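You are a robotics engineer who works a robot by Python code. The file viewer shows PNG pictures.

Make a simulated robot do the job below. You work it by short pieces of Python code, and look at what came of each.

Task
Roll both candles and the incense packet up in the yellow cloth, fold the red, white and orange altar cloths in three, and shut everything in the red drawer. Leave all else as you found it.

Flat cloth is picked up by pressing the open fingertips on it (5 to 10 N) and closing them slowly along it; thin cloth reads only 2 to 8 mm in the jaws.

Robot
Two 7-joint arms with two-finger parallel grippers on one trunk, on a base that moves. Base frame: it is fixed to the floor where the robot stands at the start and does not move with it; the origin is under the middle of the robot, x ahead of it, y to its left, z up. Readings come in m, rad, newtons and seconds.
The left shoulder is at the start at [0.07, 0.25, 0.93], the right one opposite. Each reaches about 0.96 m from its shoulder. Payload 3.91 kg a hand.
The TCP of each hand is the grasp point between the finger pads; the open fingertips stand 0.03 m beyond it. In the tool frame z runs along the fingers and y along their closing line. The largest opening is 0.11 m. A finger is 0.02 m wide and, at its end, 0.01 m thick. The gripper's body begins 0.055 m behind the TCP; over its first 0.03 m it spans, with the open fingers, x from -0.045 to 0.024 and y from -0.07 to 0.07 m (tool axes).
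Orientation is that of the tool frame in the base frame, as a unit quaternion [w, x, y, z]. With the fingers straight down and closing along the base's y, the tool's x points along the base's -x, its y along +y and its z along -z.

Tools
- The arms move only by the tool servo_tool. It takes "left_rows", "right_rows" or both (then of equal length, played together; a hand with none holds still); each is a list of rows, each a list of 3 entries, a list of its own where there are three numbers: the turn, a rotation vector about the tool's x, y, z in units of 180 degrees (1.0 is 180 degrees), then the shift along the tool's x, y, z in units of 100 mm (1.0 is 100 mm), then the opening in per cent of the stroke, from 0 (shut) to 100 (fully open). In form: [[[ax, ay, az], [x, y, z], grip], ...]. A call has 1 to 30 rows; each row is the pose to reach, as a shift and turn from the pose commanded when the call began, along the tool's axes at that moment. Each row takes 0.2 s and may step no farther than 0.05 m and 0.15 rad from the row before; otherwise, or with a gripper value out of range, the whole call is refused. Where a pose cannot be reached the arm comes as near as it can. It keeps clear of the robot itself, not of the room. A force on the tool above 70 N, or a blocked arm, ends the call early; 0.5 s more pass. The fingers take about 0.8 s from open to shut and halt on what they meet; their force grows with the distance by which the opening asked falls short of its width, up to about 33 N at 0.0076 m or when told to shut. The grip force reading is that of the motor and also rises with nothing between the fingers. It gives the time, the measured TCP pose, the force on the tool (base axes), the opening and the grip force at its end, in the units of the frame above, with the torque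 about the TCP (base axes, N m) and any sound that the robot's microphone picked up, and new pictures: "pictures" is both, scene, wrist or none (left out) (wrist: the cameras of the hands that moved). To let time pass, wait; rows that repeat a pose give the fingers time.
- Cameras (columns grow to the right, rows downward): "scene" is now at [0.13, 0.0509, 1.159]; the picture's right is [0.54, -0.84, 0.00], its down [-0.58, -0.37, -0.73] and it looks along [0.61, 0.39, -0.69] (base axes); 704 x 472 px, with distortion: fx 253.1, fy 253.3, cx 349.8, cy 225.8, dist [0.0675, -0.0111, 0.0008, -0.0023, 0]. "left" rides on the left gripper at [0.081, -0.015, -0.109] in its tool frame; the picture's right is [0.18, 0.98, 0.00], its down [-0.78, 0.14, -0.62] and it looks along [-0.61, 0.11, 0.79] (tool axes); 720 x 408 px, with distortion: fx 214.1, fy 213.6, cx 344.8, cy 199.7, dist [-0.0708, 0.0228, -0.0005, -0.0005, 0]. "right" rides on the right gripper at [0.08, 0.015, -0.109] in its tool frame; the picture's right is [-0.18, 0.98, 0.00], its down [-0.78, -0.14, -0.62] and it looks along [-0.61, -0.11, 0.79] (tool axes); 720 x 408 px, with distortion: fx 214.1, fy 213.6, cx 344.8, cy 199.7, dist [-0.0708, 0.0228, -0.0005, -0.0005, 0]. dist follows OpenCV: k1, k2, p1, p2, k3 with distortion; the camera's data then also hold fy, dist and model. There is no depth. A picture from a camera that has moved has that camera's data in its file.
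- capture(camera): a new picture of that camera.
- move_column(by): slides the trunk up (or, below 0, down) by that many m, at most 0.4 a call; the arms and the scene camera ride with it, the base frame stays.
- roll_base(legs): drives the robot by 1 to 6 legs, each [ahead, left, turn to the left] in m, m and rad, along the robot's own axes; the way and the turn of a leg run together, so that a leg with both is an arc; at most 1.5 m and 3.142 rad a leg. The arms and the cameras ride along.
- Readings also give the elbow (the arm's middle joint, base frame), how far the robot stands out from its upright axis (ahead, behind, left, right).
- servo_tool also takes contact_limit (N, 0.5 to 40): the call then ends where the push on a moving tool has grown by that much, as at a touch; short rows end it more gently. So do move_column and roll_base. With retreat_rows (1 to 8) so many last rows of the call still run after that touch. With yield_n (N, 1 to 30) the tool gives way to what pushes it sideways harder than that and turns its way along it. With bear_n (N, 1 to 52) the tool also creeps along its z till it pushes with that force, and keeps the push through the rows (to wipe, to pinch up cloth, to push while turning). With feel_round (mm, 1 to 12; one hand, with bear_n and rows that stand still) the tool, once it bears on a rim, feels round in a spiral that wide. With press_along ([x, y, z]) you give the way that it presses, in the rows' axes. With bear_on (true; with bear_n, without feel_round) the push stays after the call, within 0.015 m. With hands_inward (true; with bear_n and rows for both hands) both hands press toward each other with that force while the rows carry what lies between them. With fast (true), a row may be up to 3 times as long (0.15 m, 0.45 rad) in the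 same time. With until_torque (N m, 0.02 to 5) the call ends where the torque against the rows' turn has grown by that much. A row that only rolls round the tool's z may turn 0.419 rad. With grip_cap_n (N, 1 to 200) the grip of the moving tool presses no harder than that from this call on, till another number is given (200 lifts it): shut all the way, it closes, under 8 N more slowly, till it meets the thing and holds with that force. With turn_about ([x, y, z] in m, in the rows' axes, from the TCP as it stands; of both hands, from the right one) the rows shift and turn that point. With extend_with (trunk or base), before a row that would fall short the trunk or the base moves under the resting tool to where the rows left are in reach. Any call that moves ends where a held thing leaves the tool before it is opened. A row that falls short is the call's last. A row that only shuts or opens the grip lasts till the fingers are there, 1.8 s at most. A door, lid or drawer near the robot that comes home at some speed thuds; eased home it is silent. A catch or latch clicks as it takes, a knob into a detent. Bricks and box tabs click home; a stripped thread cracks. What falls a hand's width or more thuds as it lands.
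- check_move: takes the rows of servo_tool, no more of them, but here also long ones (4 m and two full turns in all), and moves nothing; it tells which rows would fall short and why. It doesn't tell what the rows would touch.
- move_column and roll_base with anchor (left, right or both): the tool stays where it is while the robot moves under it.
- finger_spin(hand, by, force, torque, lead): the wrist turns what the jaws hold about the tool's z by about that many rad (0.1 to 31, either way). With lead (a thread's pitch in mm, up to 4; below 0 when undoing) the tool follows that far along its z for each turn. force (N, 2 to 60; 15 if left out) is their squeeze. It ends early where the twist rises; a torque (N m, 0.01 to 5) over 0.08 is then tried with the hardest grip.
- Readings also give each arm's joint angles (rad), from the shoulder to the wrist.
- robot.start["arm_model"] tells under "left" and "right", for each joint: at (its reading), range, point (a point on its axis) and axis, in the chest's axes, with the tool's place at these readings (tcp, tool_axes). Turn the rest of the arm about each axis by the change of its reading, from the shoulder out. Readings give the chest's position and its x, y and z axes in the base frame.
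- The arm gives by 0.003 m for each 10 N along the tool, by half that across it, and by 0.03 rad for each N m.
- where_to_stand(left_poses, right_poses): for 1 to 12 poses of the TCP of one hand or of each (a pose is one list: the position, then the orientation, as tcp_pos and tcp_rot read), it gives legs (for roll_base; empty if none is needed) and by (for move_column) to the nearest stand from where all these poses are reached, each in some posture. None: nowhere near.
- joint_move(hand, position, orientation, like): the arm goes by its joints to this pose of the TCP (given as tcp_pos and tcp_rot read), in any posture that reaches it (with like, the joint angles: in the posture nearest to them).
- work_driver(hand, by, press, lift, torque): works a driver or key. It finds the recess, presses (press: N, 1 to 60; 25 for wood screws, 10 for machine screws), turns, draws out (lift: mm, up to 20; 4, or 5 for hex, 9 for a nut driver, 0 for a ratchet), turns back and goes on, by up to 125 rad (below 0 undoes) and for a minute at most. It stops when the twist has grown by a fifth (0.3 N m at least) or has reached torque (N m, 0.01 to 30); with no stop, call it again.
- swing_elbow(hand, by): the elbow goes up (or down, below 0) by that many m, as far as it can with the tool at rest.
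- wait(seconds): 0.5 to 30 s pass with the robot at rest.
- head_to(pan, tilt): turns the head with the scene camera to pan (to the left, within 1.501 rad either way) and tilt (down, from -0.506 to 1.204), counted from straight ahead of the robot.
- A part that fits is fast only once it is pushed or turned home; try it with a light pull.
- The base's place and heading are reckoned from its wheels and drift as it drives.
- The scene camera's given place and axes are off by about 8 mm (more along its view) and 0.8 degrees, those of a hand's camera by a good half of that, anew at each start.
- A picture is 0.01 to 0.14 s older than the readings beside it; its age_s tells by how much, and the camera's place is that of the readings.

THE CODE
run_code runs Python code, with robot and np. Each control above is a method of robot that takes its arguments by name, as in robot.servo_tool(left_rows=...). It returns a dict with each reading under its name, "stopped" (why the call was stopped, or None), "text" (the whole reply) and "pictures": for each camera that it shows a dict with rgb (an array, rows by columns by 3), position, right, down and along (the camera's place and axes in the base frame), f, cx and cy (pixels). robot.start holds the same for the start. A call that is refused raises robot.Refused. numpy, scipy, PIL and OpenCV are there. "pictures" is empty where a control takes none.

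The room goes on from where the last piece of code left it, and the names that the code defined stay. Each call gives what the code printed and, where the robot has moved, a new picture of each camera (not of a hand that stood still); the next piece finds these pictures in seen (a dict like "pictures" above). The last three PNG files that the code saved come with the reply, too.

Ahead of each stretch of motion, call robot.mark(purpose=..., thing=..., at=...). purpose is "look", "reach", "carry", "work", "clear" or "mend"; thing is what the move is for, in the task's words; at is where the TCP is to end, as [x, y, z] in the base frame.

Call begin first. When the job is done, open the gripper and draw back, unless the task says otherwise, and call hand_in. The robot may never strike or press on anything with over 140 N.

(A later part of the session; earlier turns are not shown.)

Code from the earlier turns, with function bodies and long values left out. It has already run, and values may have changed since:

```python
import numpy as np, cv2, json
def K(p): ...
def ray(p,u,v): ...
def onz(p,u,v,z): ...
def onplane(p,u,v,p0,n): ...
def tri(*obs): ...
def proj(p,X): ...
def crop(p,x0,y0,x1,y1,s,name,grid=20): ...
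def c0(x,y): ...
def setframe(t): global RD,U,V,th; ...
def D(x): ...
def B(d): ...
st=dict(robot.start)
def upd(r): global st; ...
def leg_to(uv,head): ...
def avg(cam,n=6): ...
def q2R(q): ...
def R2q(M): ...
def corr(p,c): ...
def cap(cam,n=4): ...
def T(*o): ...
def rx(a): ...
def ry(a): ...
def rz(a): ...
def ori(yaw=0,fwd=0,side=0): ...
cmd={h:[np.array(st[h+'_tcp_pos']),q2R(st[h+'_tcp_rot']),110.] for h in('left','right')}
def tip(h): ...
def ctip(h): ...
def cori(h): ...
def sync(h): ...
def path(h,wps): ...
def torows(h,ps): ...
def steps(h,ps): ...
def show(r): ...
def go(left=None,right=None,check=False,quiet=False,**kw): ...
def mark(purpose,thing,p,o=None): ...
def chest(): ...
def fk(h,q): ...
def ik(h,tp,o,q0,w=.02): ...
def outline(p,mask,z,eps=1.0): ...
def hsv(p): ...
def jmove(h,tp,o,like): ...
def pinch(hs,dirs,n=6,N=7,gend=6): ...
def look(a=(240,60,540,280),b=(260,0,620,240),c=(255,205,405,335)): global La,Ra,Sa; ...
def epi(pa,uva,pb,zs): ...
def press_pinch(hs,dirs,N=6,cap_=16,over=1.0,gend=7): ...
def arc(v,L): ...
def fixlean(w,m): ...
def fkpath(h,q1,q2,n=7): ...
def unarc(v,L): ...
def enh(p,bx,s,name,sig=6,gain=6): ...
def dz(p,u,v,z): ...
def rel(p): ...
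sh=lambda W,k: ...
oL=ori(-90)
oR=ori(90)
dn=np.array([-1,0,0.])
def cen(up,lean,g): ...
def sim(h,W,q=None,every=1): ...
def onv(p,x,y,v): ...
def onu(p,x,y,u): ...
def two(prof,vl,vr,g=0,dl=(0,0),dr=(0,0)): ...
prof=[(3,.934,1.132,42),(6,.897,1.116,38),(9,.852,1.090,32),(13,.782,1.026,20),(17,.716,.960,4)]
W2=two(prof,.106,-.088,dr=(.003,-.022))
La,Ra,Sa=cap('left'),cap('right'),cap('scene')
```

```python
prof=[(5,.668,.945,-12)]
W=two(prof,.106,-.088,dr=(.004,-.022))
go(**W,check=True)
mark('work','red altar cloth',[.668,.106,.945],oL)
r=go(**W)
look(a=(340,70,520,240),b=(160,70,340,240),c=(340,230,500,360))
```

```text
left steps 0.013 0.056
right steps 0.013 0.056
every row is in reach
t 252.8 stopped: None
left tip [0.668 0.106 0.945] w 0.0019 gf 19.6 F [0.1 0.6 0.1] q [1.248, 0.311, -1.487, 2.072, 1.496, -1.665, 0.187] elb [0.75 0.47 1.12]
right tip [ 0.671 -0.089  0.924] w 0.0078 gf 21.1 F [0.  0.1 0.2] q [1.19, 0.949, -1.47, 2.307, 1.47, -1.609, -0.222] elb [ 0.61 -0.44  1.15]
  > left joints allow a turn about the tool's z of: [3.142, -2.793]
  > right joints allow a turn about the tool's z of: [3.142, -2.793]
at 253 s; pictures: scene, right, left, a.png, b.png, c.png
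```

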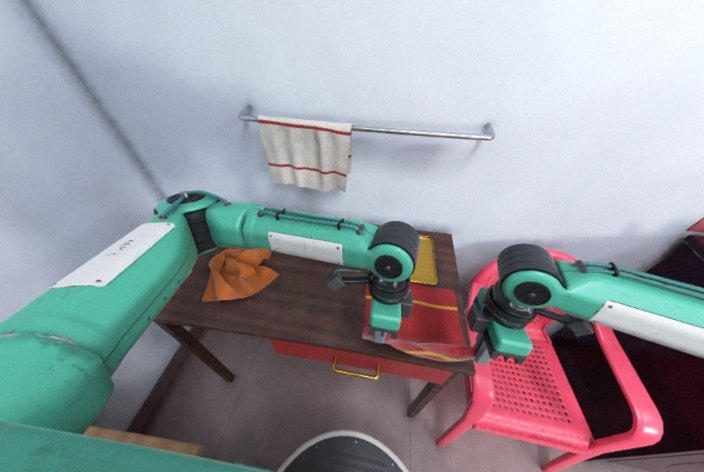

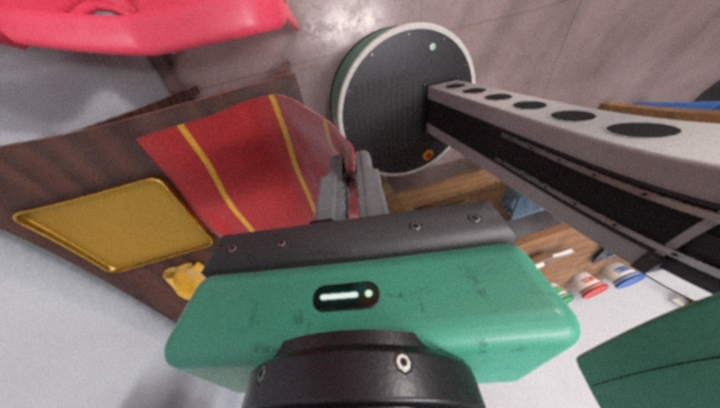

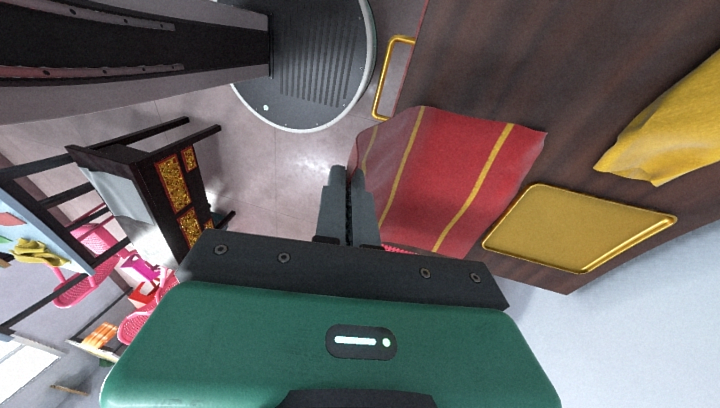

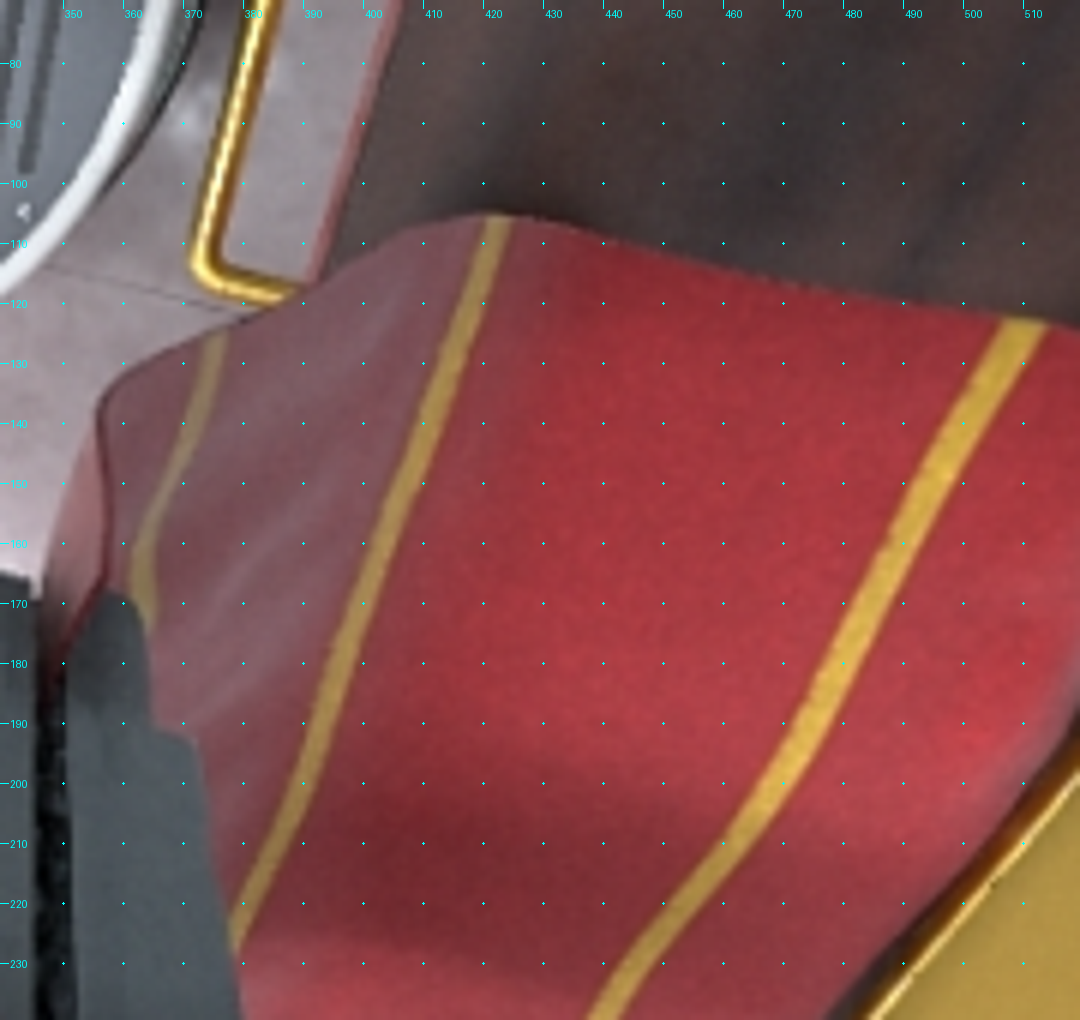

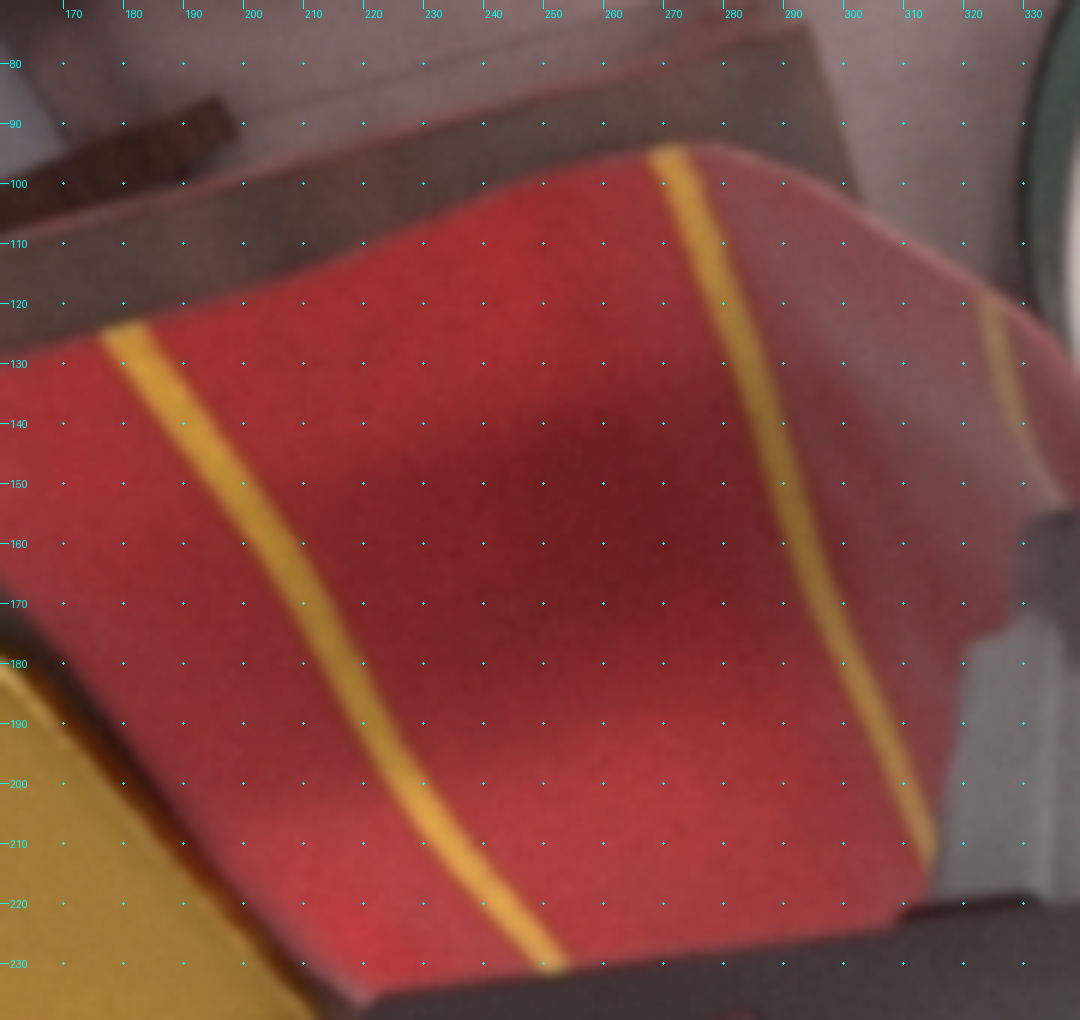

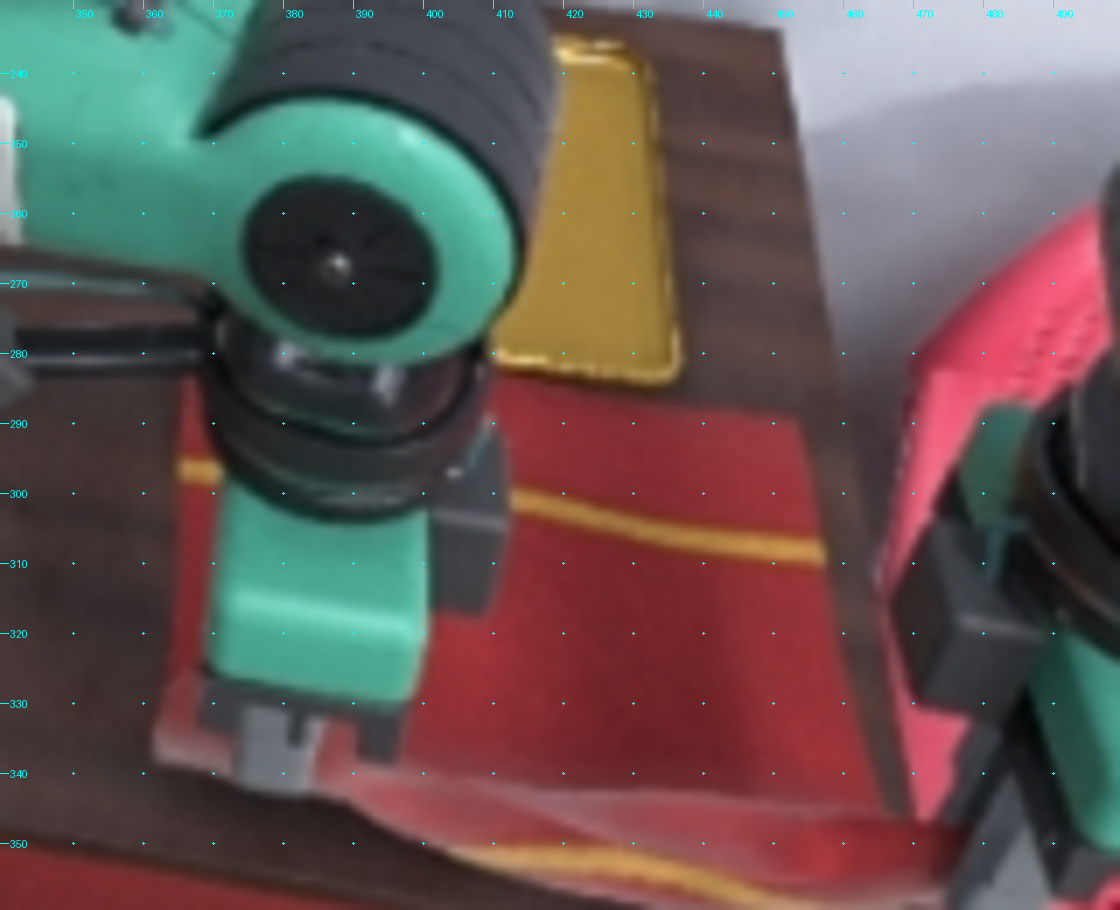

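```python
crop(La,430,100,570,260,7,'a.png',10);crop(Ra,120,110,260,245,7,'b.png',10)
print('L corner',dz(La,547,132,.762),'stripe',dz(La,510,123,.762),'side',dz(La,460,114,.762))
print('R corner',dz(Ra,137,139,.762),'stripe',dz(Ra,180,124,.762),'side',dz(Ra,220,111,.762))
print('hem R',[dz(Ra,*a,.762) for a in [(160,167),(190,203),(218,237)]])
print('hem L',[dz(La,*a,.762) for a in [(533,165),(510,200),(478,238)]])
print('mid stripe',T((La,423,105.5),(Sa,363.5,330)), 'R',onu(Ra,271,94,.73),onu(Ra,271,94,.74))
```

```text
L corner [0.903 0.144 0.762] stripe [0.853 0.143 0.762] side [0.786 0.138 0.762]
R corner [ 0.916 -0.115  0.762] stripe [ 0.856 -0.119  0.762] side [ 0.801 -0.12   0.762]
hem R [array([ 0.916, -0.073,  0.762]), array([ 0.915, -0.005,  0.762]), array([0.914, 0.078, 0.762])]
hem L [array([0.916, 0.098, 0.762]), array([0.922, 0.035, 0.762]), array([ 0.92 , -0.057,  0.762])]
mid stripe (array([0.73 , 0.141, 0.806]), [0.0031, 0.0031]) R [ 0.73  -0.126  0.774] [ 0.74  -0.115  0.699]
at 253 s; pictures: a.png, b.png
```

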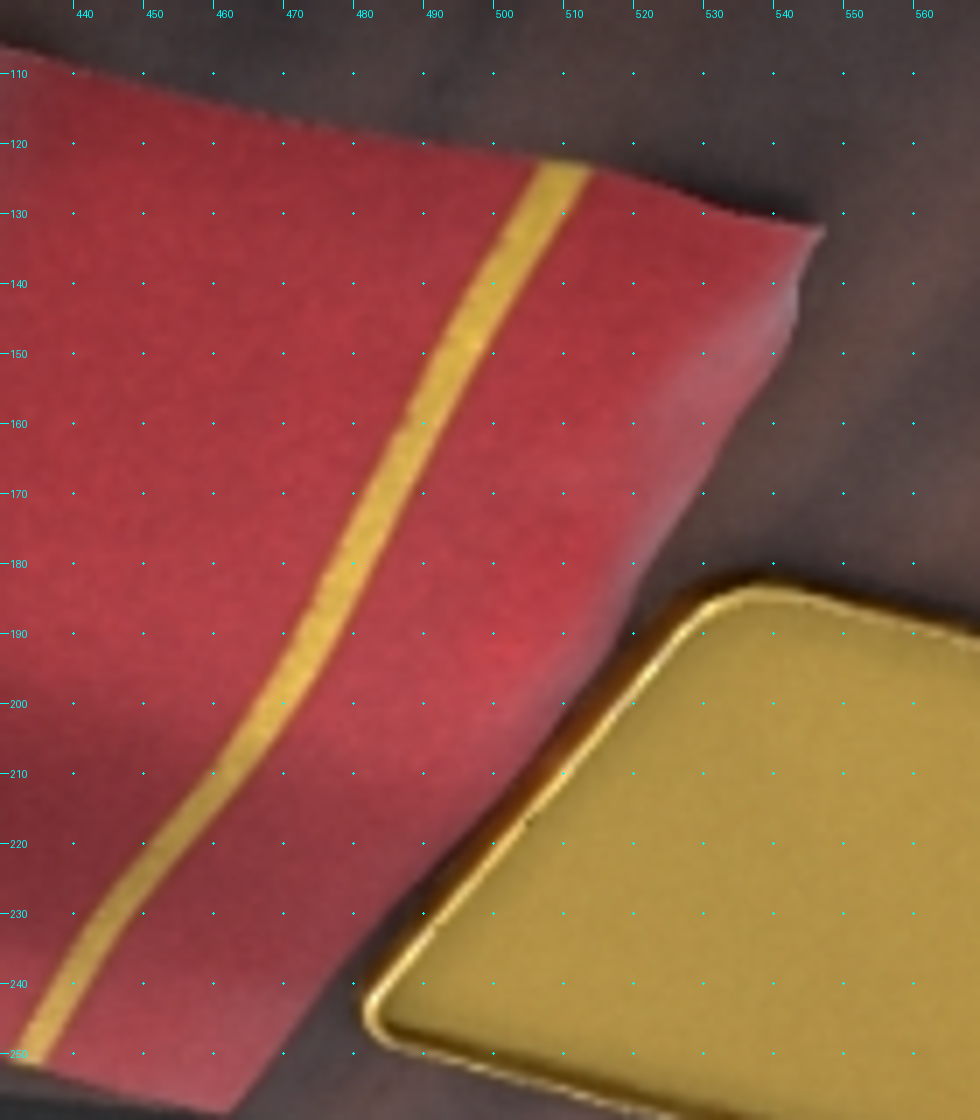

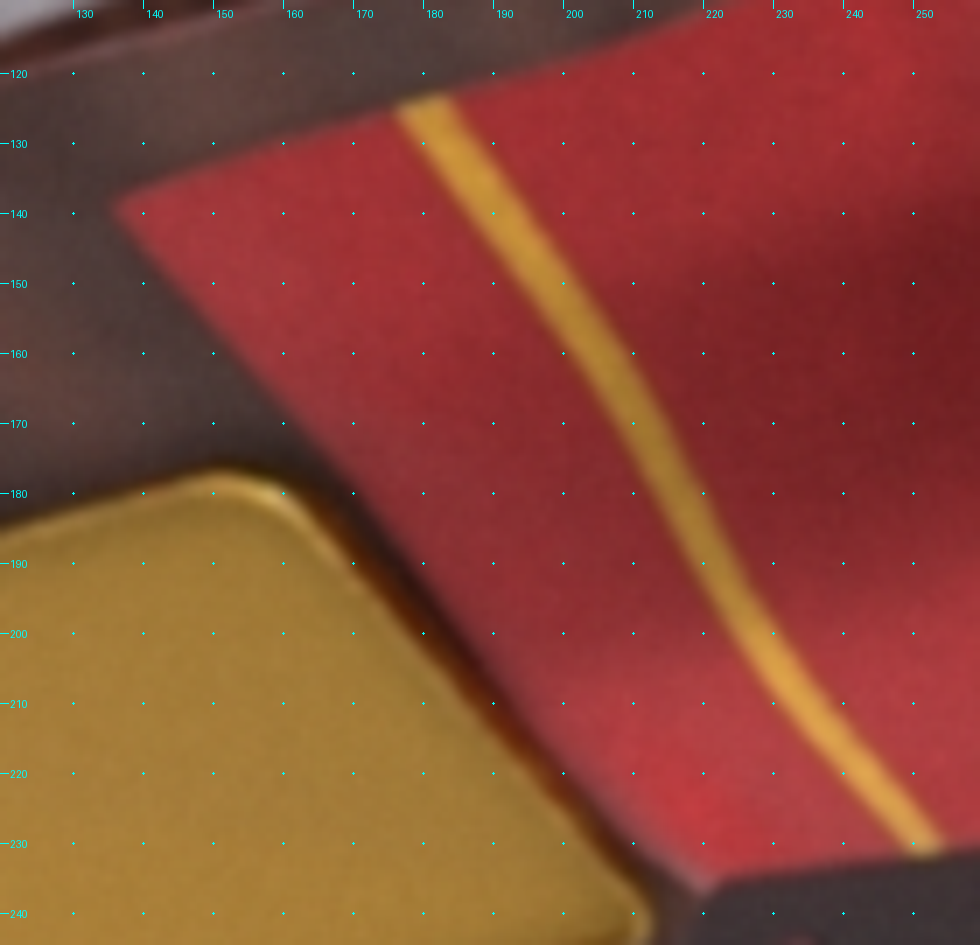

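```python
sync('left');sync('right')
PL=[(3,.680,.905,-20),(6,.703,.858,-29),(9,.728,.815,-38),(12,.748,.785,-46)]
PR=[(3,.680,.884,-20),(6,.695,.840,-29),(9,.712,.806,-38),(12,.728,.784,-46)]
W=dict(left=two(PL,.106,0)['left'],right=two(PR,0,-.088)['right'])
go(**W,check=True)
mark('work','red altar cloth',[.748,.106,.785],ori(-90,-46))
r=go(**W)
look(a=(120,0,620,280),b=(100,0,600,280),c=(340,260,500,390))
```

```text
left steps 0.019 0.052
right steps 0.018 0.052
every row is in reach
t 256.2 stopped: None
left tip [0.749 0.107 0.784] w 0.0019 gf 19.4 F [-0.1  1.3 -0.6] q [1.019, 0.173, -1.52, 1.22, 1.765, -1.733, -0.497] elb [0.72 0.42 1.03]
right tip [ 0.728 -0.087  0.783] w 0.0026 gf 20.6 F [-0.3  0.1  0.1] q [1.03, 0.648, -1.571, 1.518, 1.766, -1.742, -0.682] elb [ 0.66 -0.36  1.07]
  > left joints allow a turn about the tool's z of: [2.443, -3.84]
  > right joints allow a turn about the tool's z of: [3.665, -2.269]
at 256 s; pictures: scene, right, left, a.png, b.png, c.png
```

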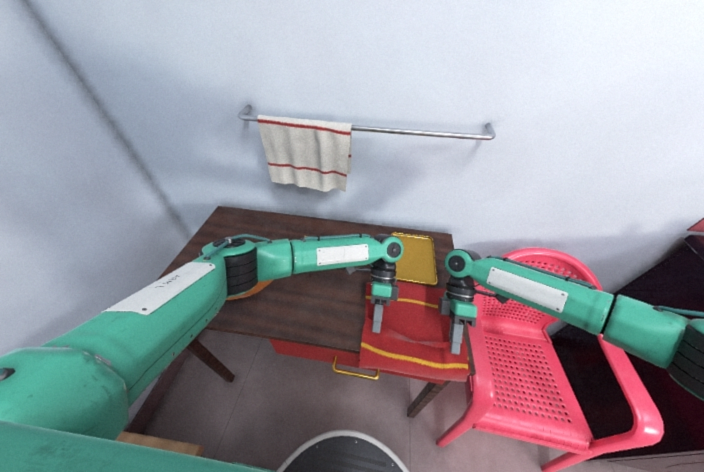

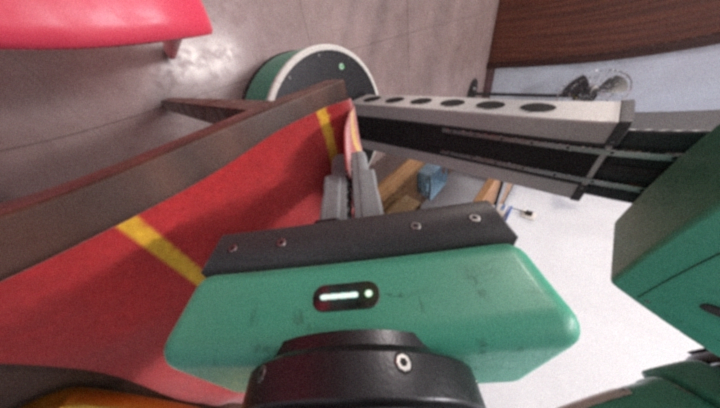

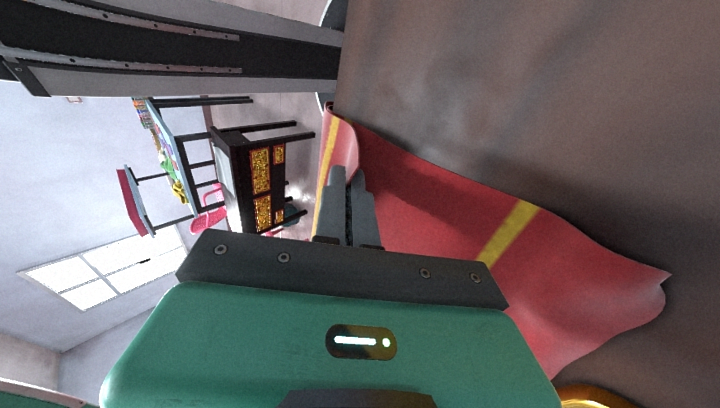

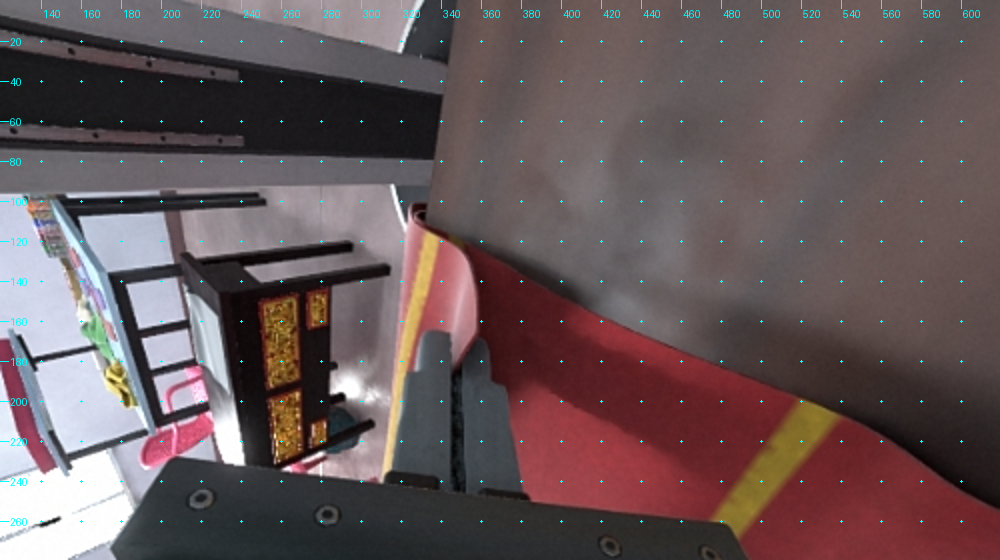

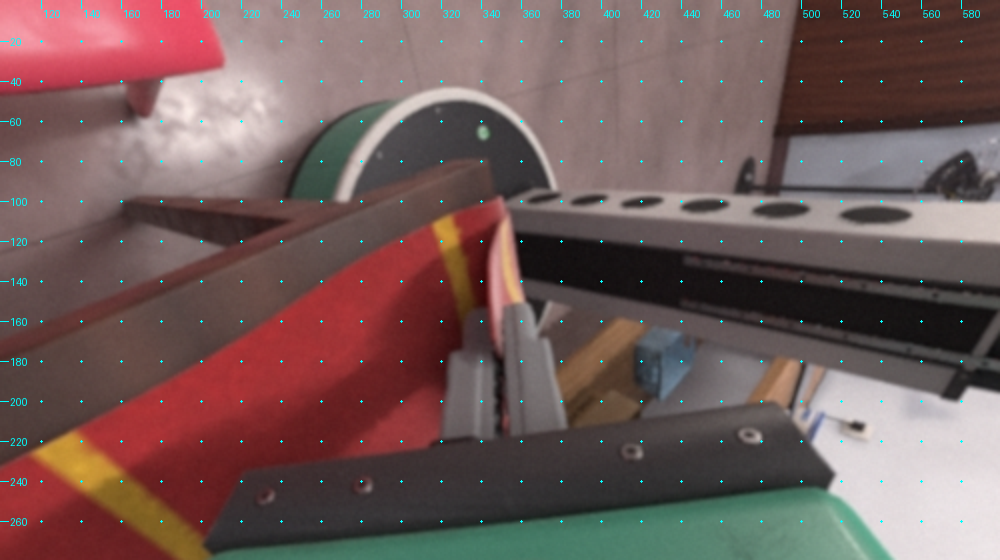

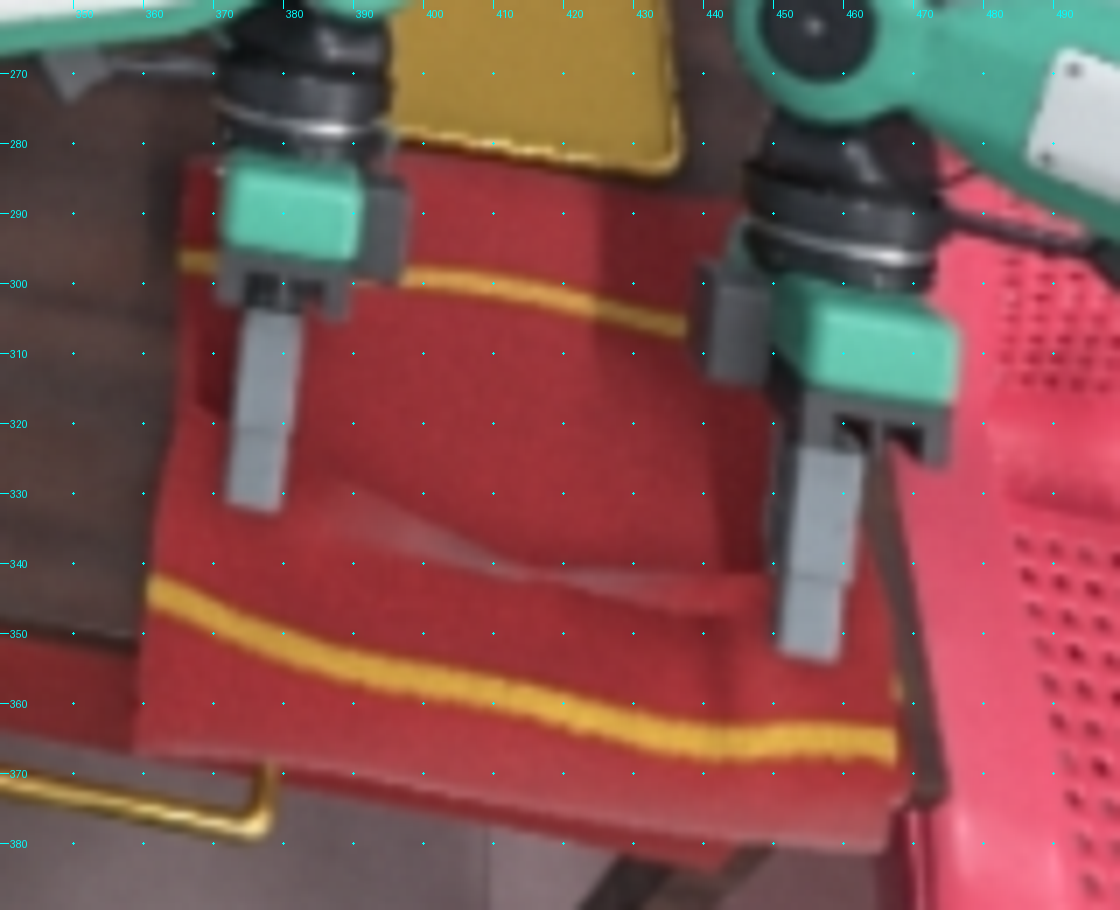

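```python
print('stripe1',[dz(Sa,*a,.778) for a in [(361,344),(385,354),(410,358.5),(440,365.5),(467,366)]])
print('apex',[dz(Sa,*a,.758) for a in [(359,366.5),(385,370),(410,374),(440,379),(465,381.5)]])
print('hem',[dz(Sa,*a,.785) for a in [(385,328),(400,334),(415,340),(440,341.5)]])
print('apex L',T((La,325,102),(Sa,359,366)),'stripe1 L',T((La,334.5,116),(Sa,360.5,344)))
print('desk edge',[dz(Sa,*a,.76) for a in [(342,348.3),(358,350.5),(474,372)]])
```

```text
stripe1 [array([0.708, 0.141, 0.778]), array([0.695, 0.079, 0.778]), array([0.695, 0.017, 0.778]), array([ 0.692, -0.054,  0.778]), array([ 0.703, -0.118,  0.778])]
apex [array([0.662, 0.139, 0.758]), array([0.665, 0.075, 0.758]), array([0.667, 0.014, 0.758]), array([ 0.67 , -0.057,  0.758]), array([ 0.675, -0.115,  0.758])]
hem [array([0.756, 0.083, 0.785]), array([0.747, 0.043, 0.785]), array([0.739, 0.005, 0.785]), array([ 0.746, -0.057,  0.785])]
apex L (array([0.669, 0.137, 0.739]), [0.002, 0.002]) stripe1 L (array([0.713, 0.14 , 0.766]), [0.0023, 0.0023])
desk edge [array([0.696, 0.188, 0.76 ]), array([0.698, 0.146, 0.76 ]), array([ 0.699, -0.139,  0.76 ])]
at 256 s; pictures: none, as the robot has not moved
```

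```python
o=ori(-90,-46);zt=o[:,2];yt=o[:,1];print(zt,yt)
def relW(h,p_end,yaw,back):
    p=ctip(h)
    return [(3,p-yt*.007,None,18),(7,p-yt*.009-zt*back,ori(yaw,-42),25),(12,[(p[0]+p_end[0])/2+.03,p_end[1],.822],ori(yaw,-16),25),(16,p_end,ori(yaw,0),25)]
pl=[.909,.112,.780];pr=[.9115,-.090,.779]
WL=relW('left',pl,-90,.04);WR=relW('right',pr,90,.055)
go(left=WL,right=WR,check=True)
mark('clear','red altar cloth',WL[1][1],o)
r=go(left=WL[:2],right=WR[:2],quiet=True)
mark('reach','red altar cloth',pl,oL)
r=go(left=sh(WL[2:],7),right=sh(WR[2:],7))
look(a=(270,100,430,220),b=(270,90,430,210),c=(340,260,500,390))
```

```text
[-0.719  0.    -0.695] [ 0.695  0.    -0.719]
left steps 0.02 0.091
right steps 0.023 0.091
every row is in reach
t 261.7 stopped: None
left tip [0.91  0.112 0.781] w 0.0252 gf 0.1 F [0.1 0.1 0.1] q [1.171, 0.223, -1.611, 1.346, 1.208, -1.358, -0.396] elb [0.75 0.44 1.09]
right tip [ 0.911 -0.091  0.779] w 0.0244 gf 0.1 F [-0.1 -0.1  0.2] q [1.126, 0.663, -1.543, 1.548, 1.213, -1.323, -0.648] elb [ 0.68 -0.36  1.1 ]
  > left joints allow a turn about the tool's z of: [2.618, -4.014]
  > right joints allow a turn about the tool's z of: [4.538, -2.269]
at 262 s; pictures: scene, right, left, a.png, b.png, c.png
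```

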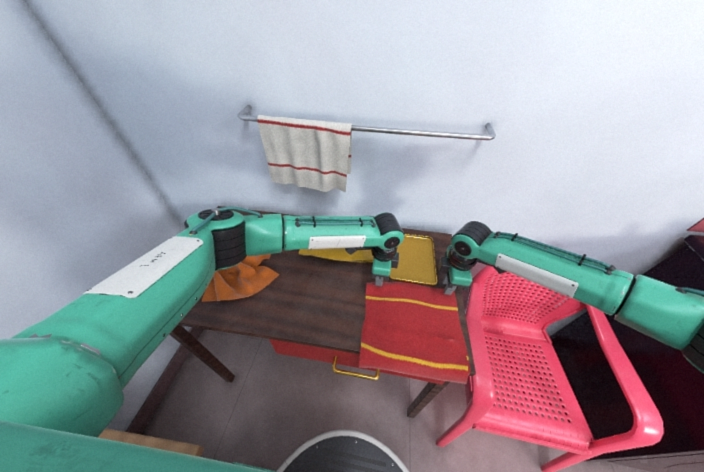

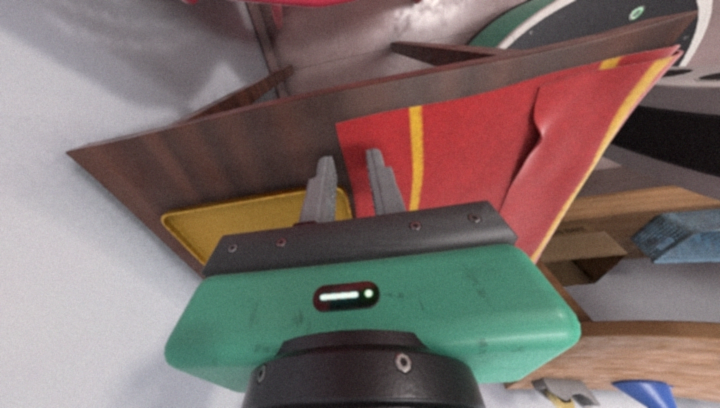

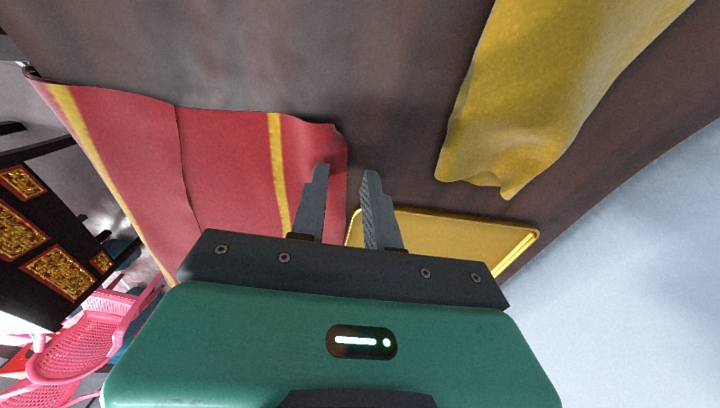

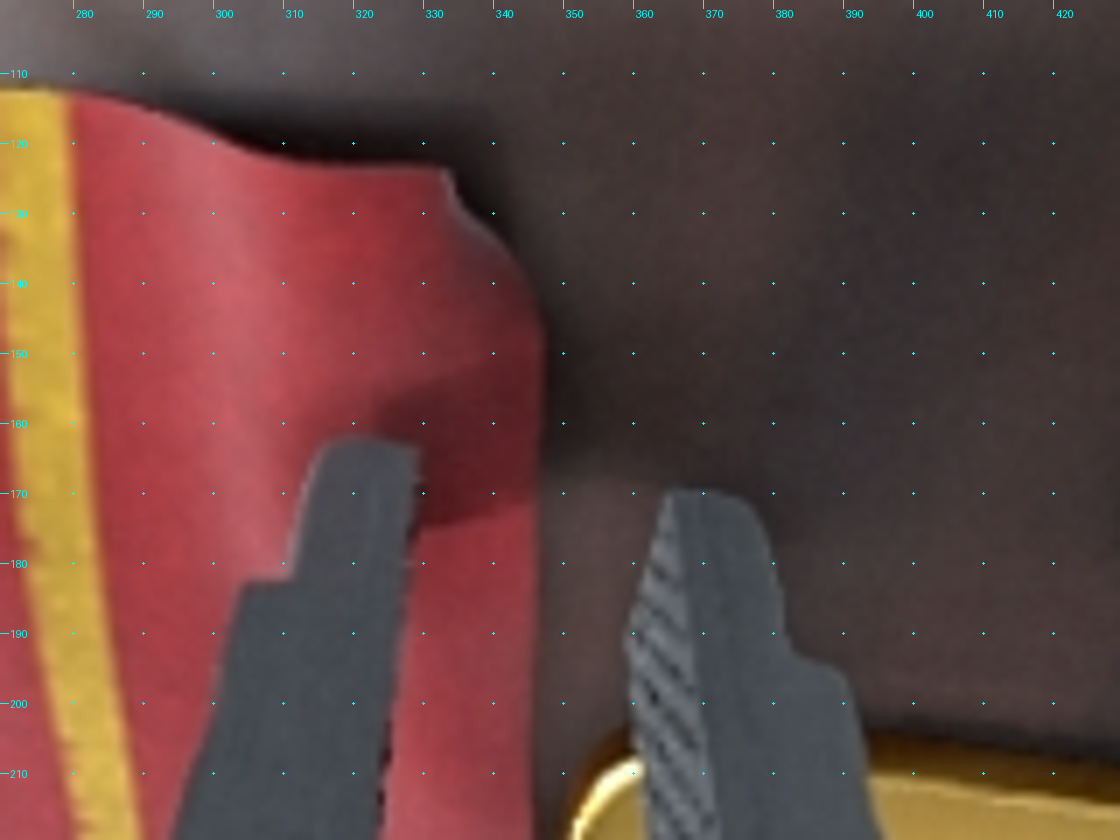

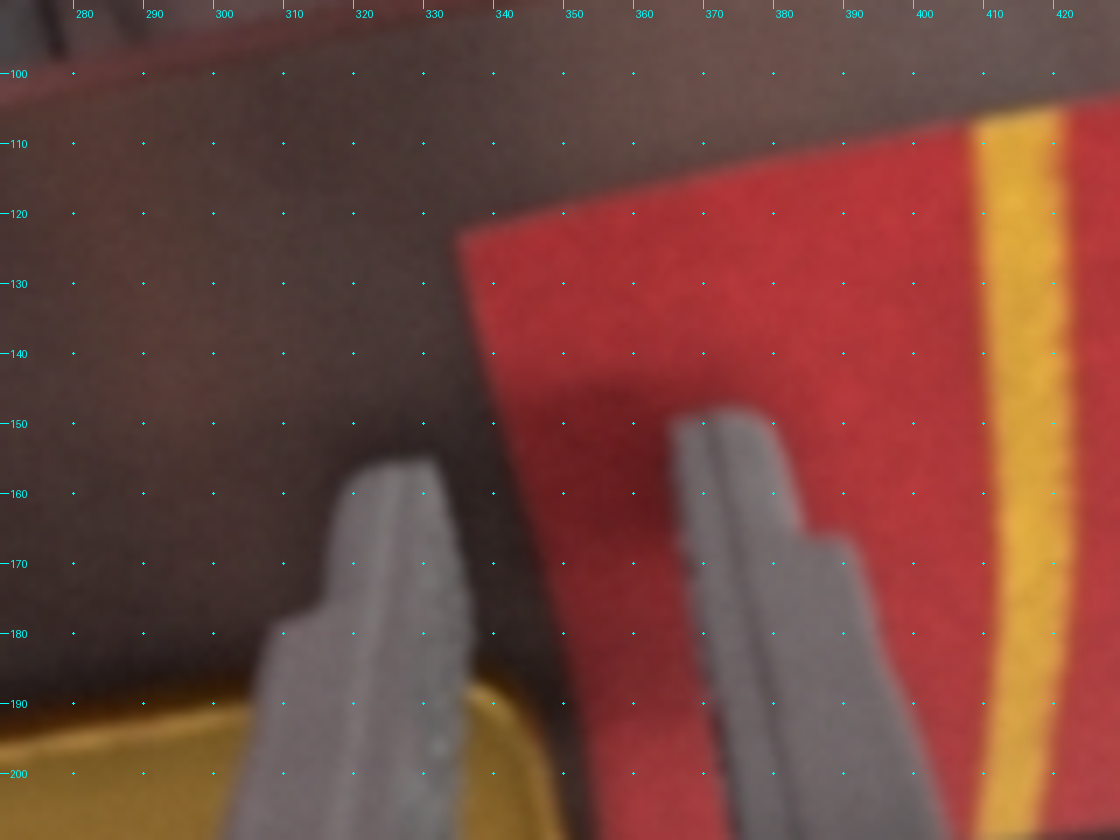

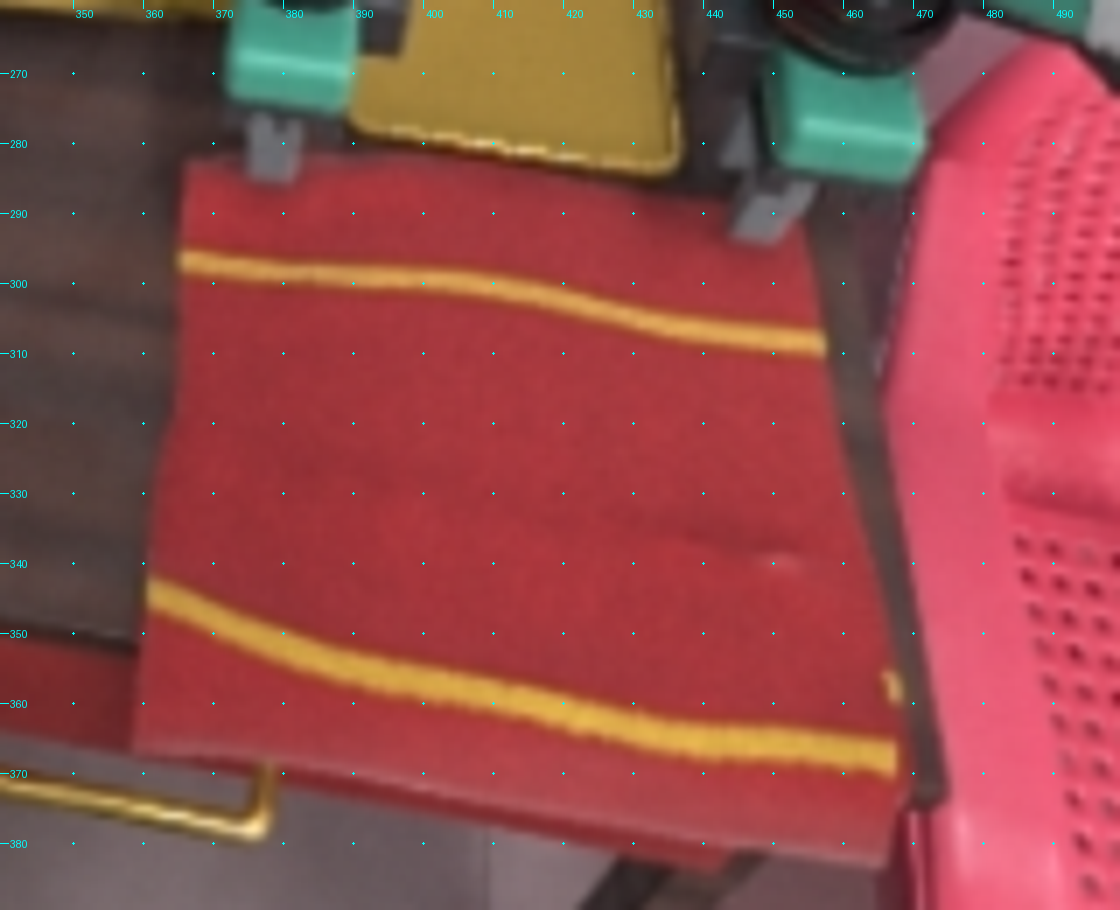

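```python
print('inner hem',dz(La,175,105,.765),dz(La,187,180,.765),dz(Ra,539,87,.765),dz(Ra,512,185,.765))
print('hem',dz(La,347,152,.762),dz(Ra,341,147,.762),'tray',dz(La,360,208,.768),dz(Ra,335,188,.768))
sync('left');sync('right')
pl=np.array([.9085,.112,.7665]);pr=np.array([.911,-.091,.7645])
r=go(left=[(2,pl,oL,None)],right=[(2,pr,oR,None)],quiet=True)
r=press_pinch(['left','right'],[dn,dn],N=5,cap_=14,over=.8)
look(a=(270,100,430,220),b=(270,90,430,210),c=None)
```

```text
inner hem [0.786 0.138 0.765] [0.778 0.074 0.765] [ 0.768 -0.116  0.765] [ 0.763 -0.029  0.765]
hem [0.911 0.122 0.762] [ 0.916 -0.094  0.762] tray [0.933 0.072 0.768] [ 0.929 -0.059  0.768]
t 269.8 stopped: None
left tip [0.902 0.113 0.764] w 0.0 gf 3.5 F [ 0.2 -0.1  4.5] q [1.145, 0.218, -1.62, 1.335, 1.187, -1.347, -0.393] elb [0.74 0.44 1.08]
right tip [ 0.904 -0.091  0.762] w 0.0 gf 6.6 F [-0.8  0.1  4.8] q [1.108, 0.663, -1.562, 1.539, 1.204, -1.285, -0.648] elb [ 0.67 -0.36  1.09]
  > left joints allow a turn about the tool's z of: [2.618, -4.014]
  > right joints allow a turn about the tool's z of: [4.538, -2.269]
at 270 s; pictures: scene, right, left, a.png, b.png
```

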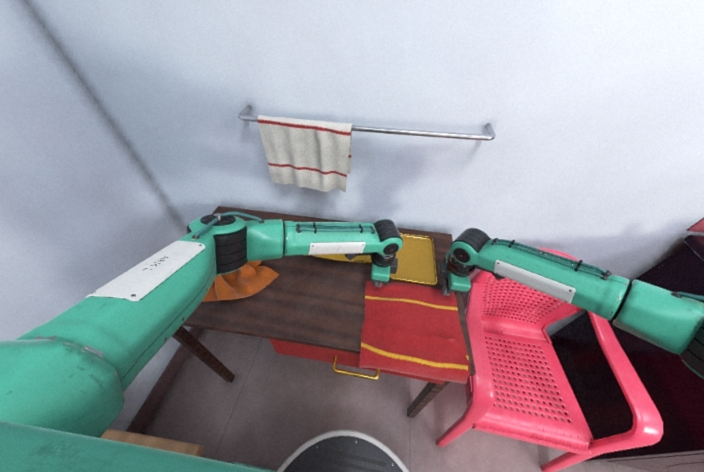

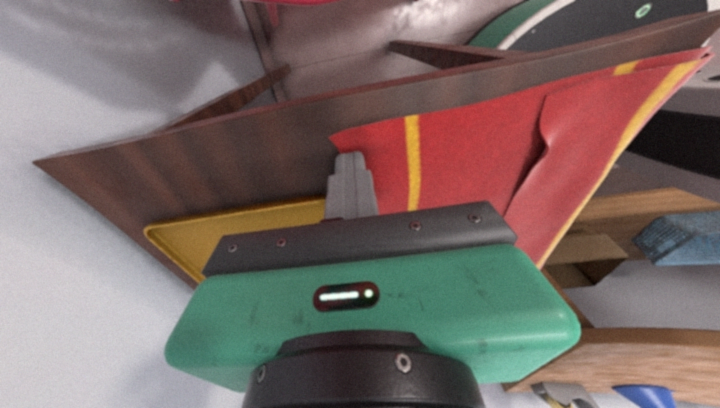

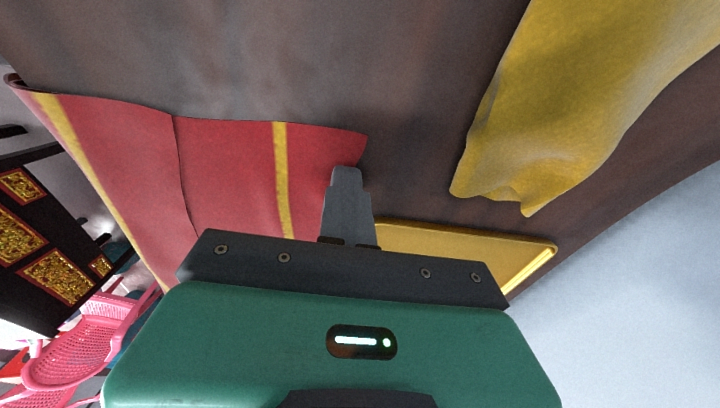

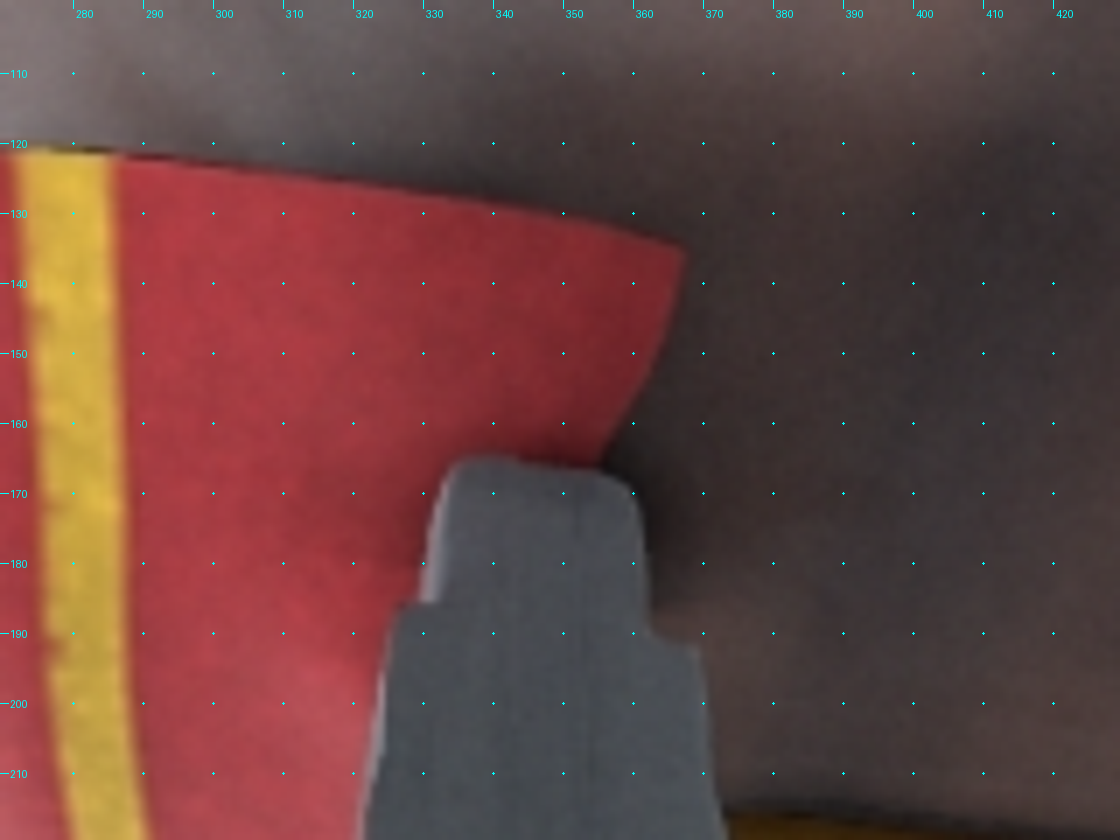

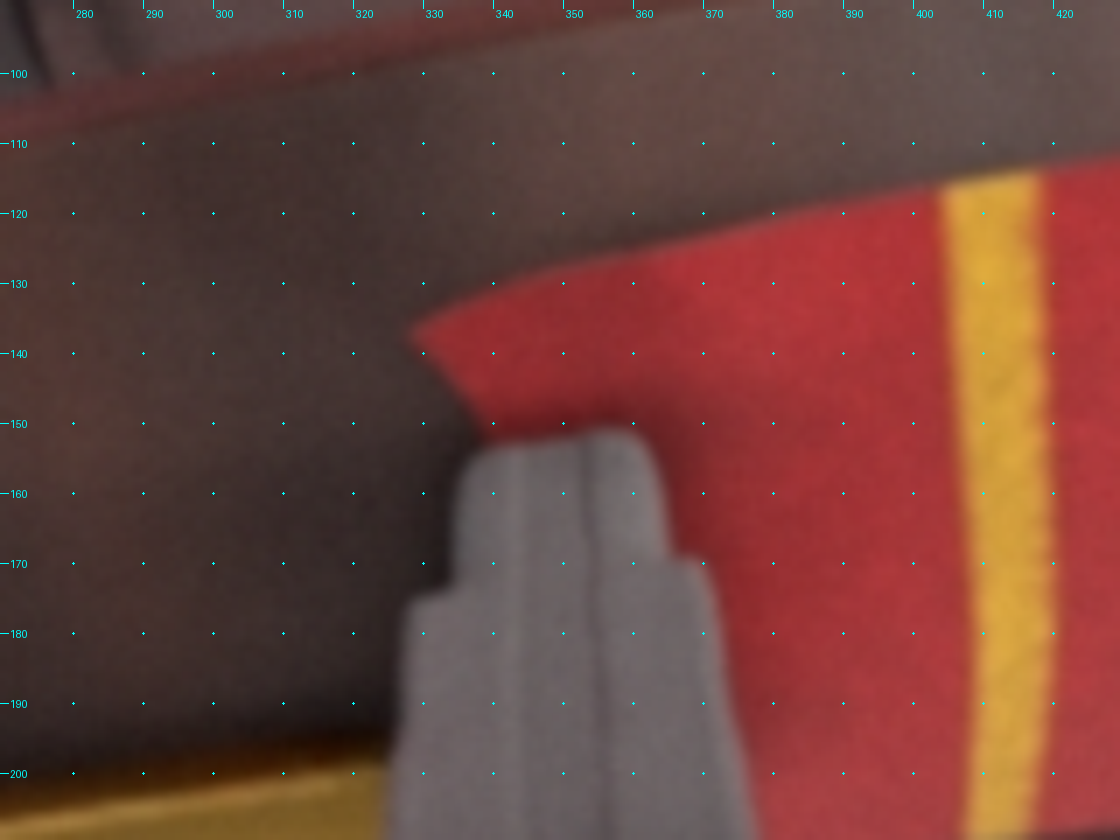

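```python
print('hem now',dz(La,367,135,.762),dz(La,356,164,.762),dz(Ra,328,137,.762),dz(Ra,338,152,.762))
def pinch2(hs,dirs,N=6,cap_=10,over=.5,gend=6,n=6):
    w={}
    for h,d in zip(hs,dirs):
        p=ctip(h);g=cmd[h][2]
        w[h]=[(2,None,None,g),(2+n,p+np.array(d)*over*(g-gend)/2000,None,gend),(3+n,None,None,0)]
    return go(**w,bear_n=N,grip_cap_n=cap_)
pl=np.array([.8945,.113,.7675]);pr=np.array([.896,-.091,.7655])
mark('mend','red altar cloth',pl,oL)
r=go(left=[(1,ctip('left')+[0,0,.009],None,0),(4,pl+[0,0,.007],None,32),(5,pl,None,32)],right=[(1,ctip('right')+[0,0,.009],None,0),(4,pr+[0,0,.007],None,32),(5,pr,None,32)],grip_cap_n=200)
look(a=(270,100,430,220),b=(270,90,430,210),c=None)
```

```text
hem now [0.913 0.146 0.762] [0.91  0.123 0.762] [ 0.915 -0.112  0.762] [ 0.91  -0.099  0.762]
t 271.2 stopped: None
left tip [0.895 0.113 0.765] w 0.0322 gf 0.2 F [0.2 0.4 0.4] q [1.143, 0.227, -1.62, 1.365, 1.182, -1.358, -0.379] elb [0.74 0.44 1.08]
right tip [ 0.896 -0.091  0.763] w 0.0318 gf 0.0 F [-0.  -0.1  0.3] q [1.101, 0.679, -1.56, 1.573, 1.197, -1.29, -0.634] elb [ 0.67 -0.37  1.09]
  > left joints allow a turn about the tool's z of: [2.618, -4.014]
  > right joints allow a turn about the tool's z of: [4.538, -2.443]
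at 271 s; pictures: scene, right, left, a.png, b.png
```

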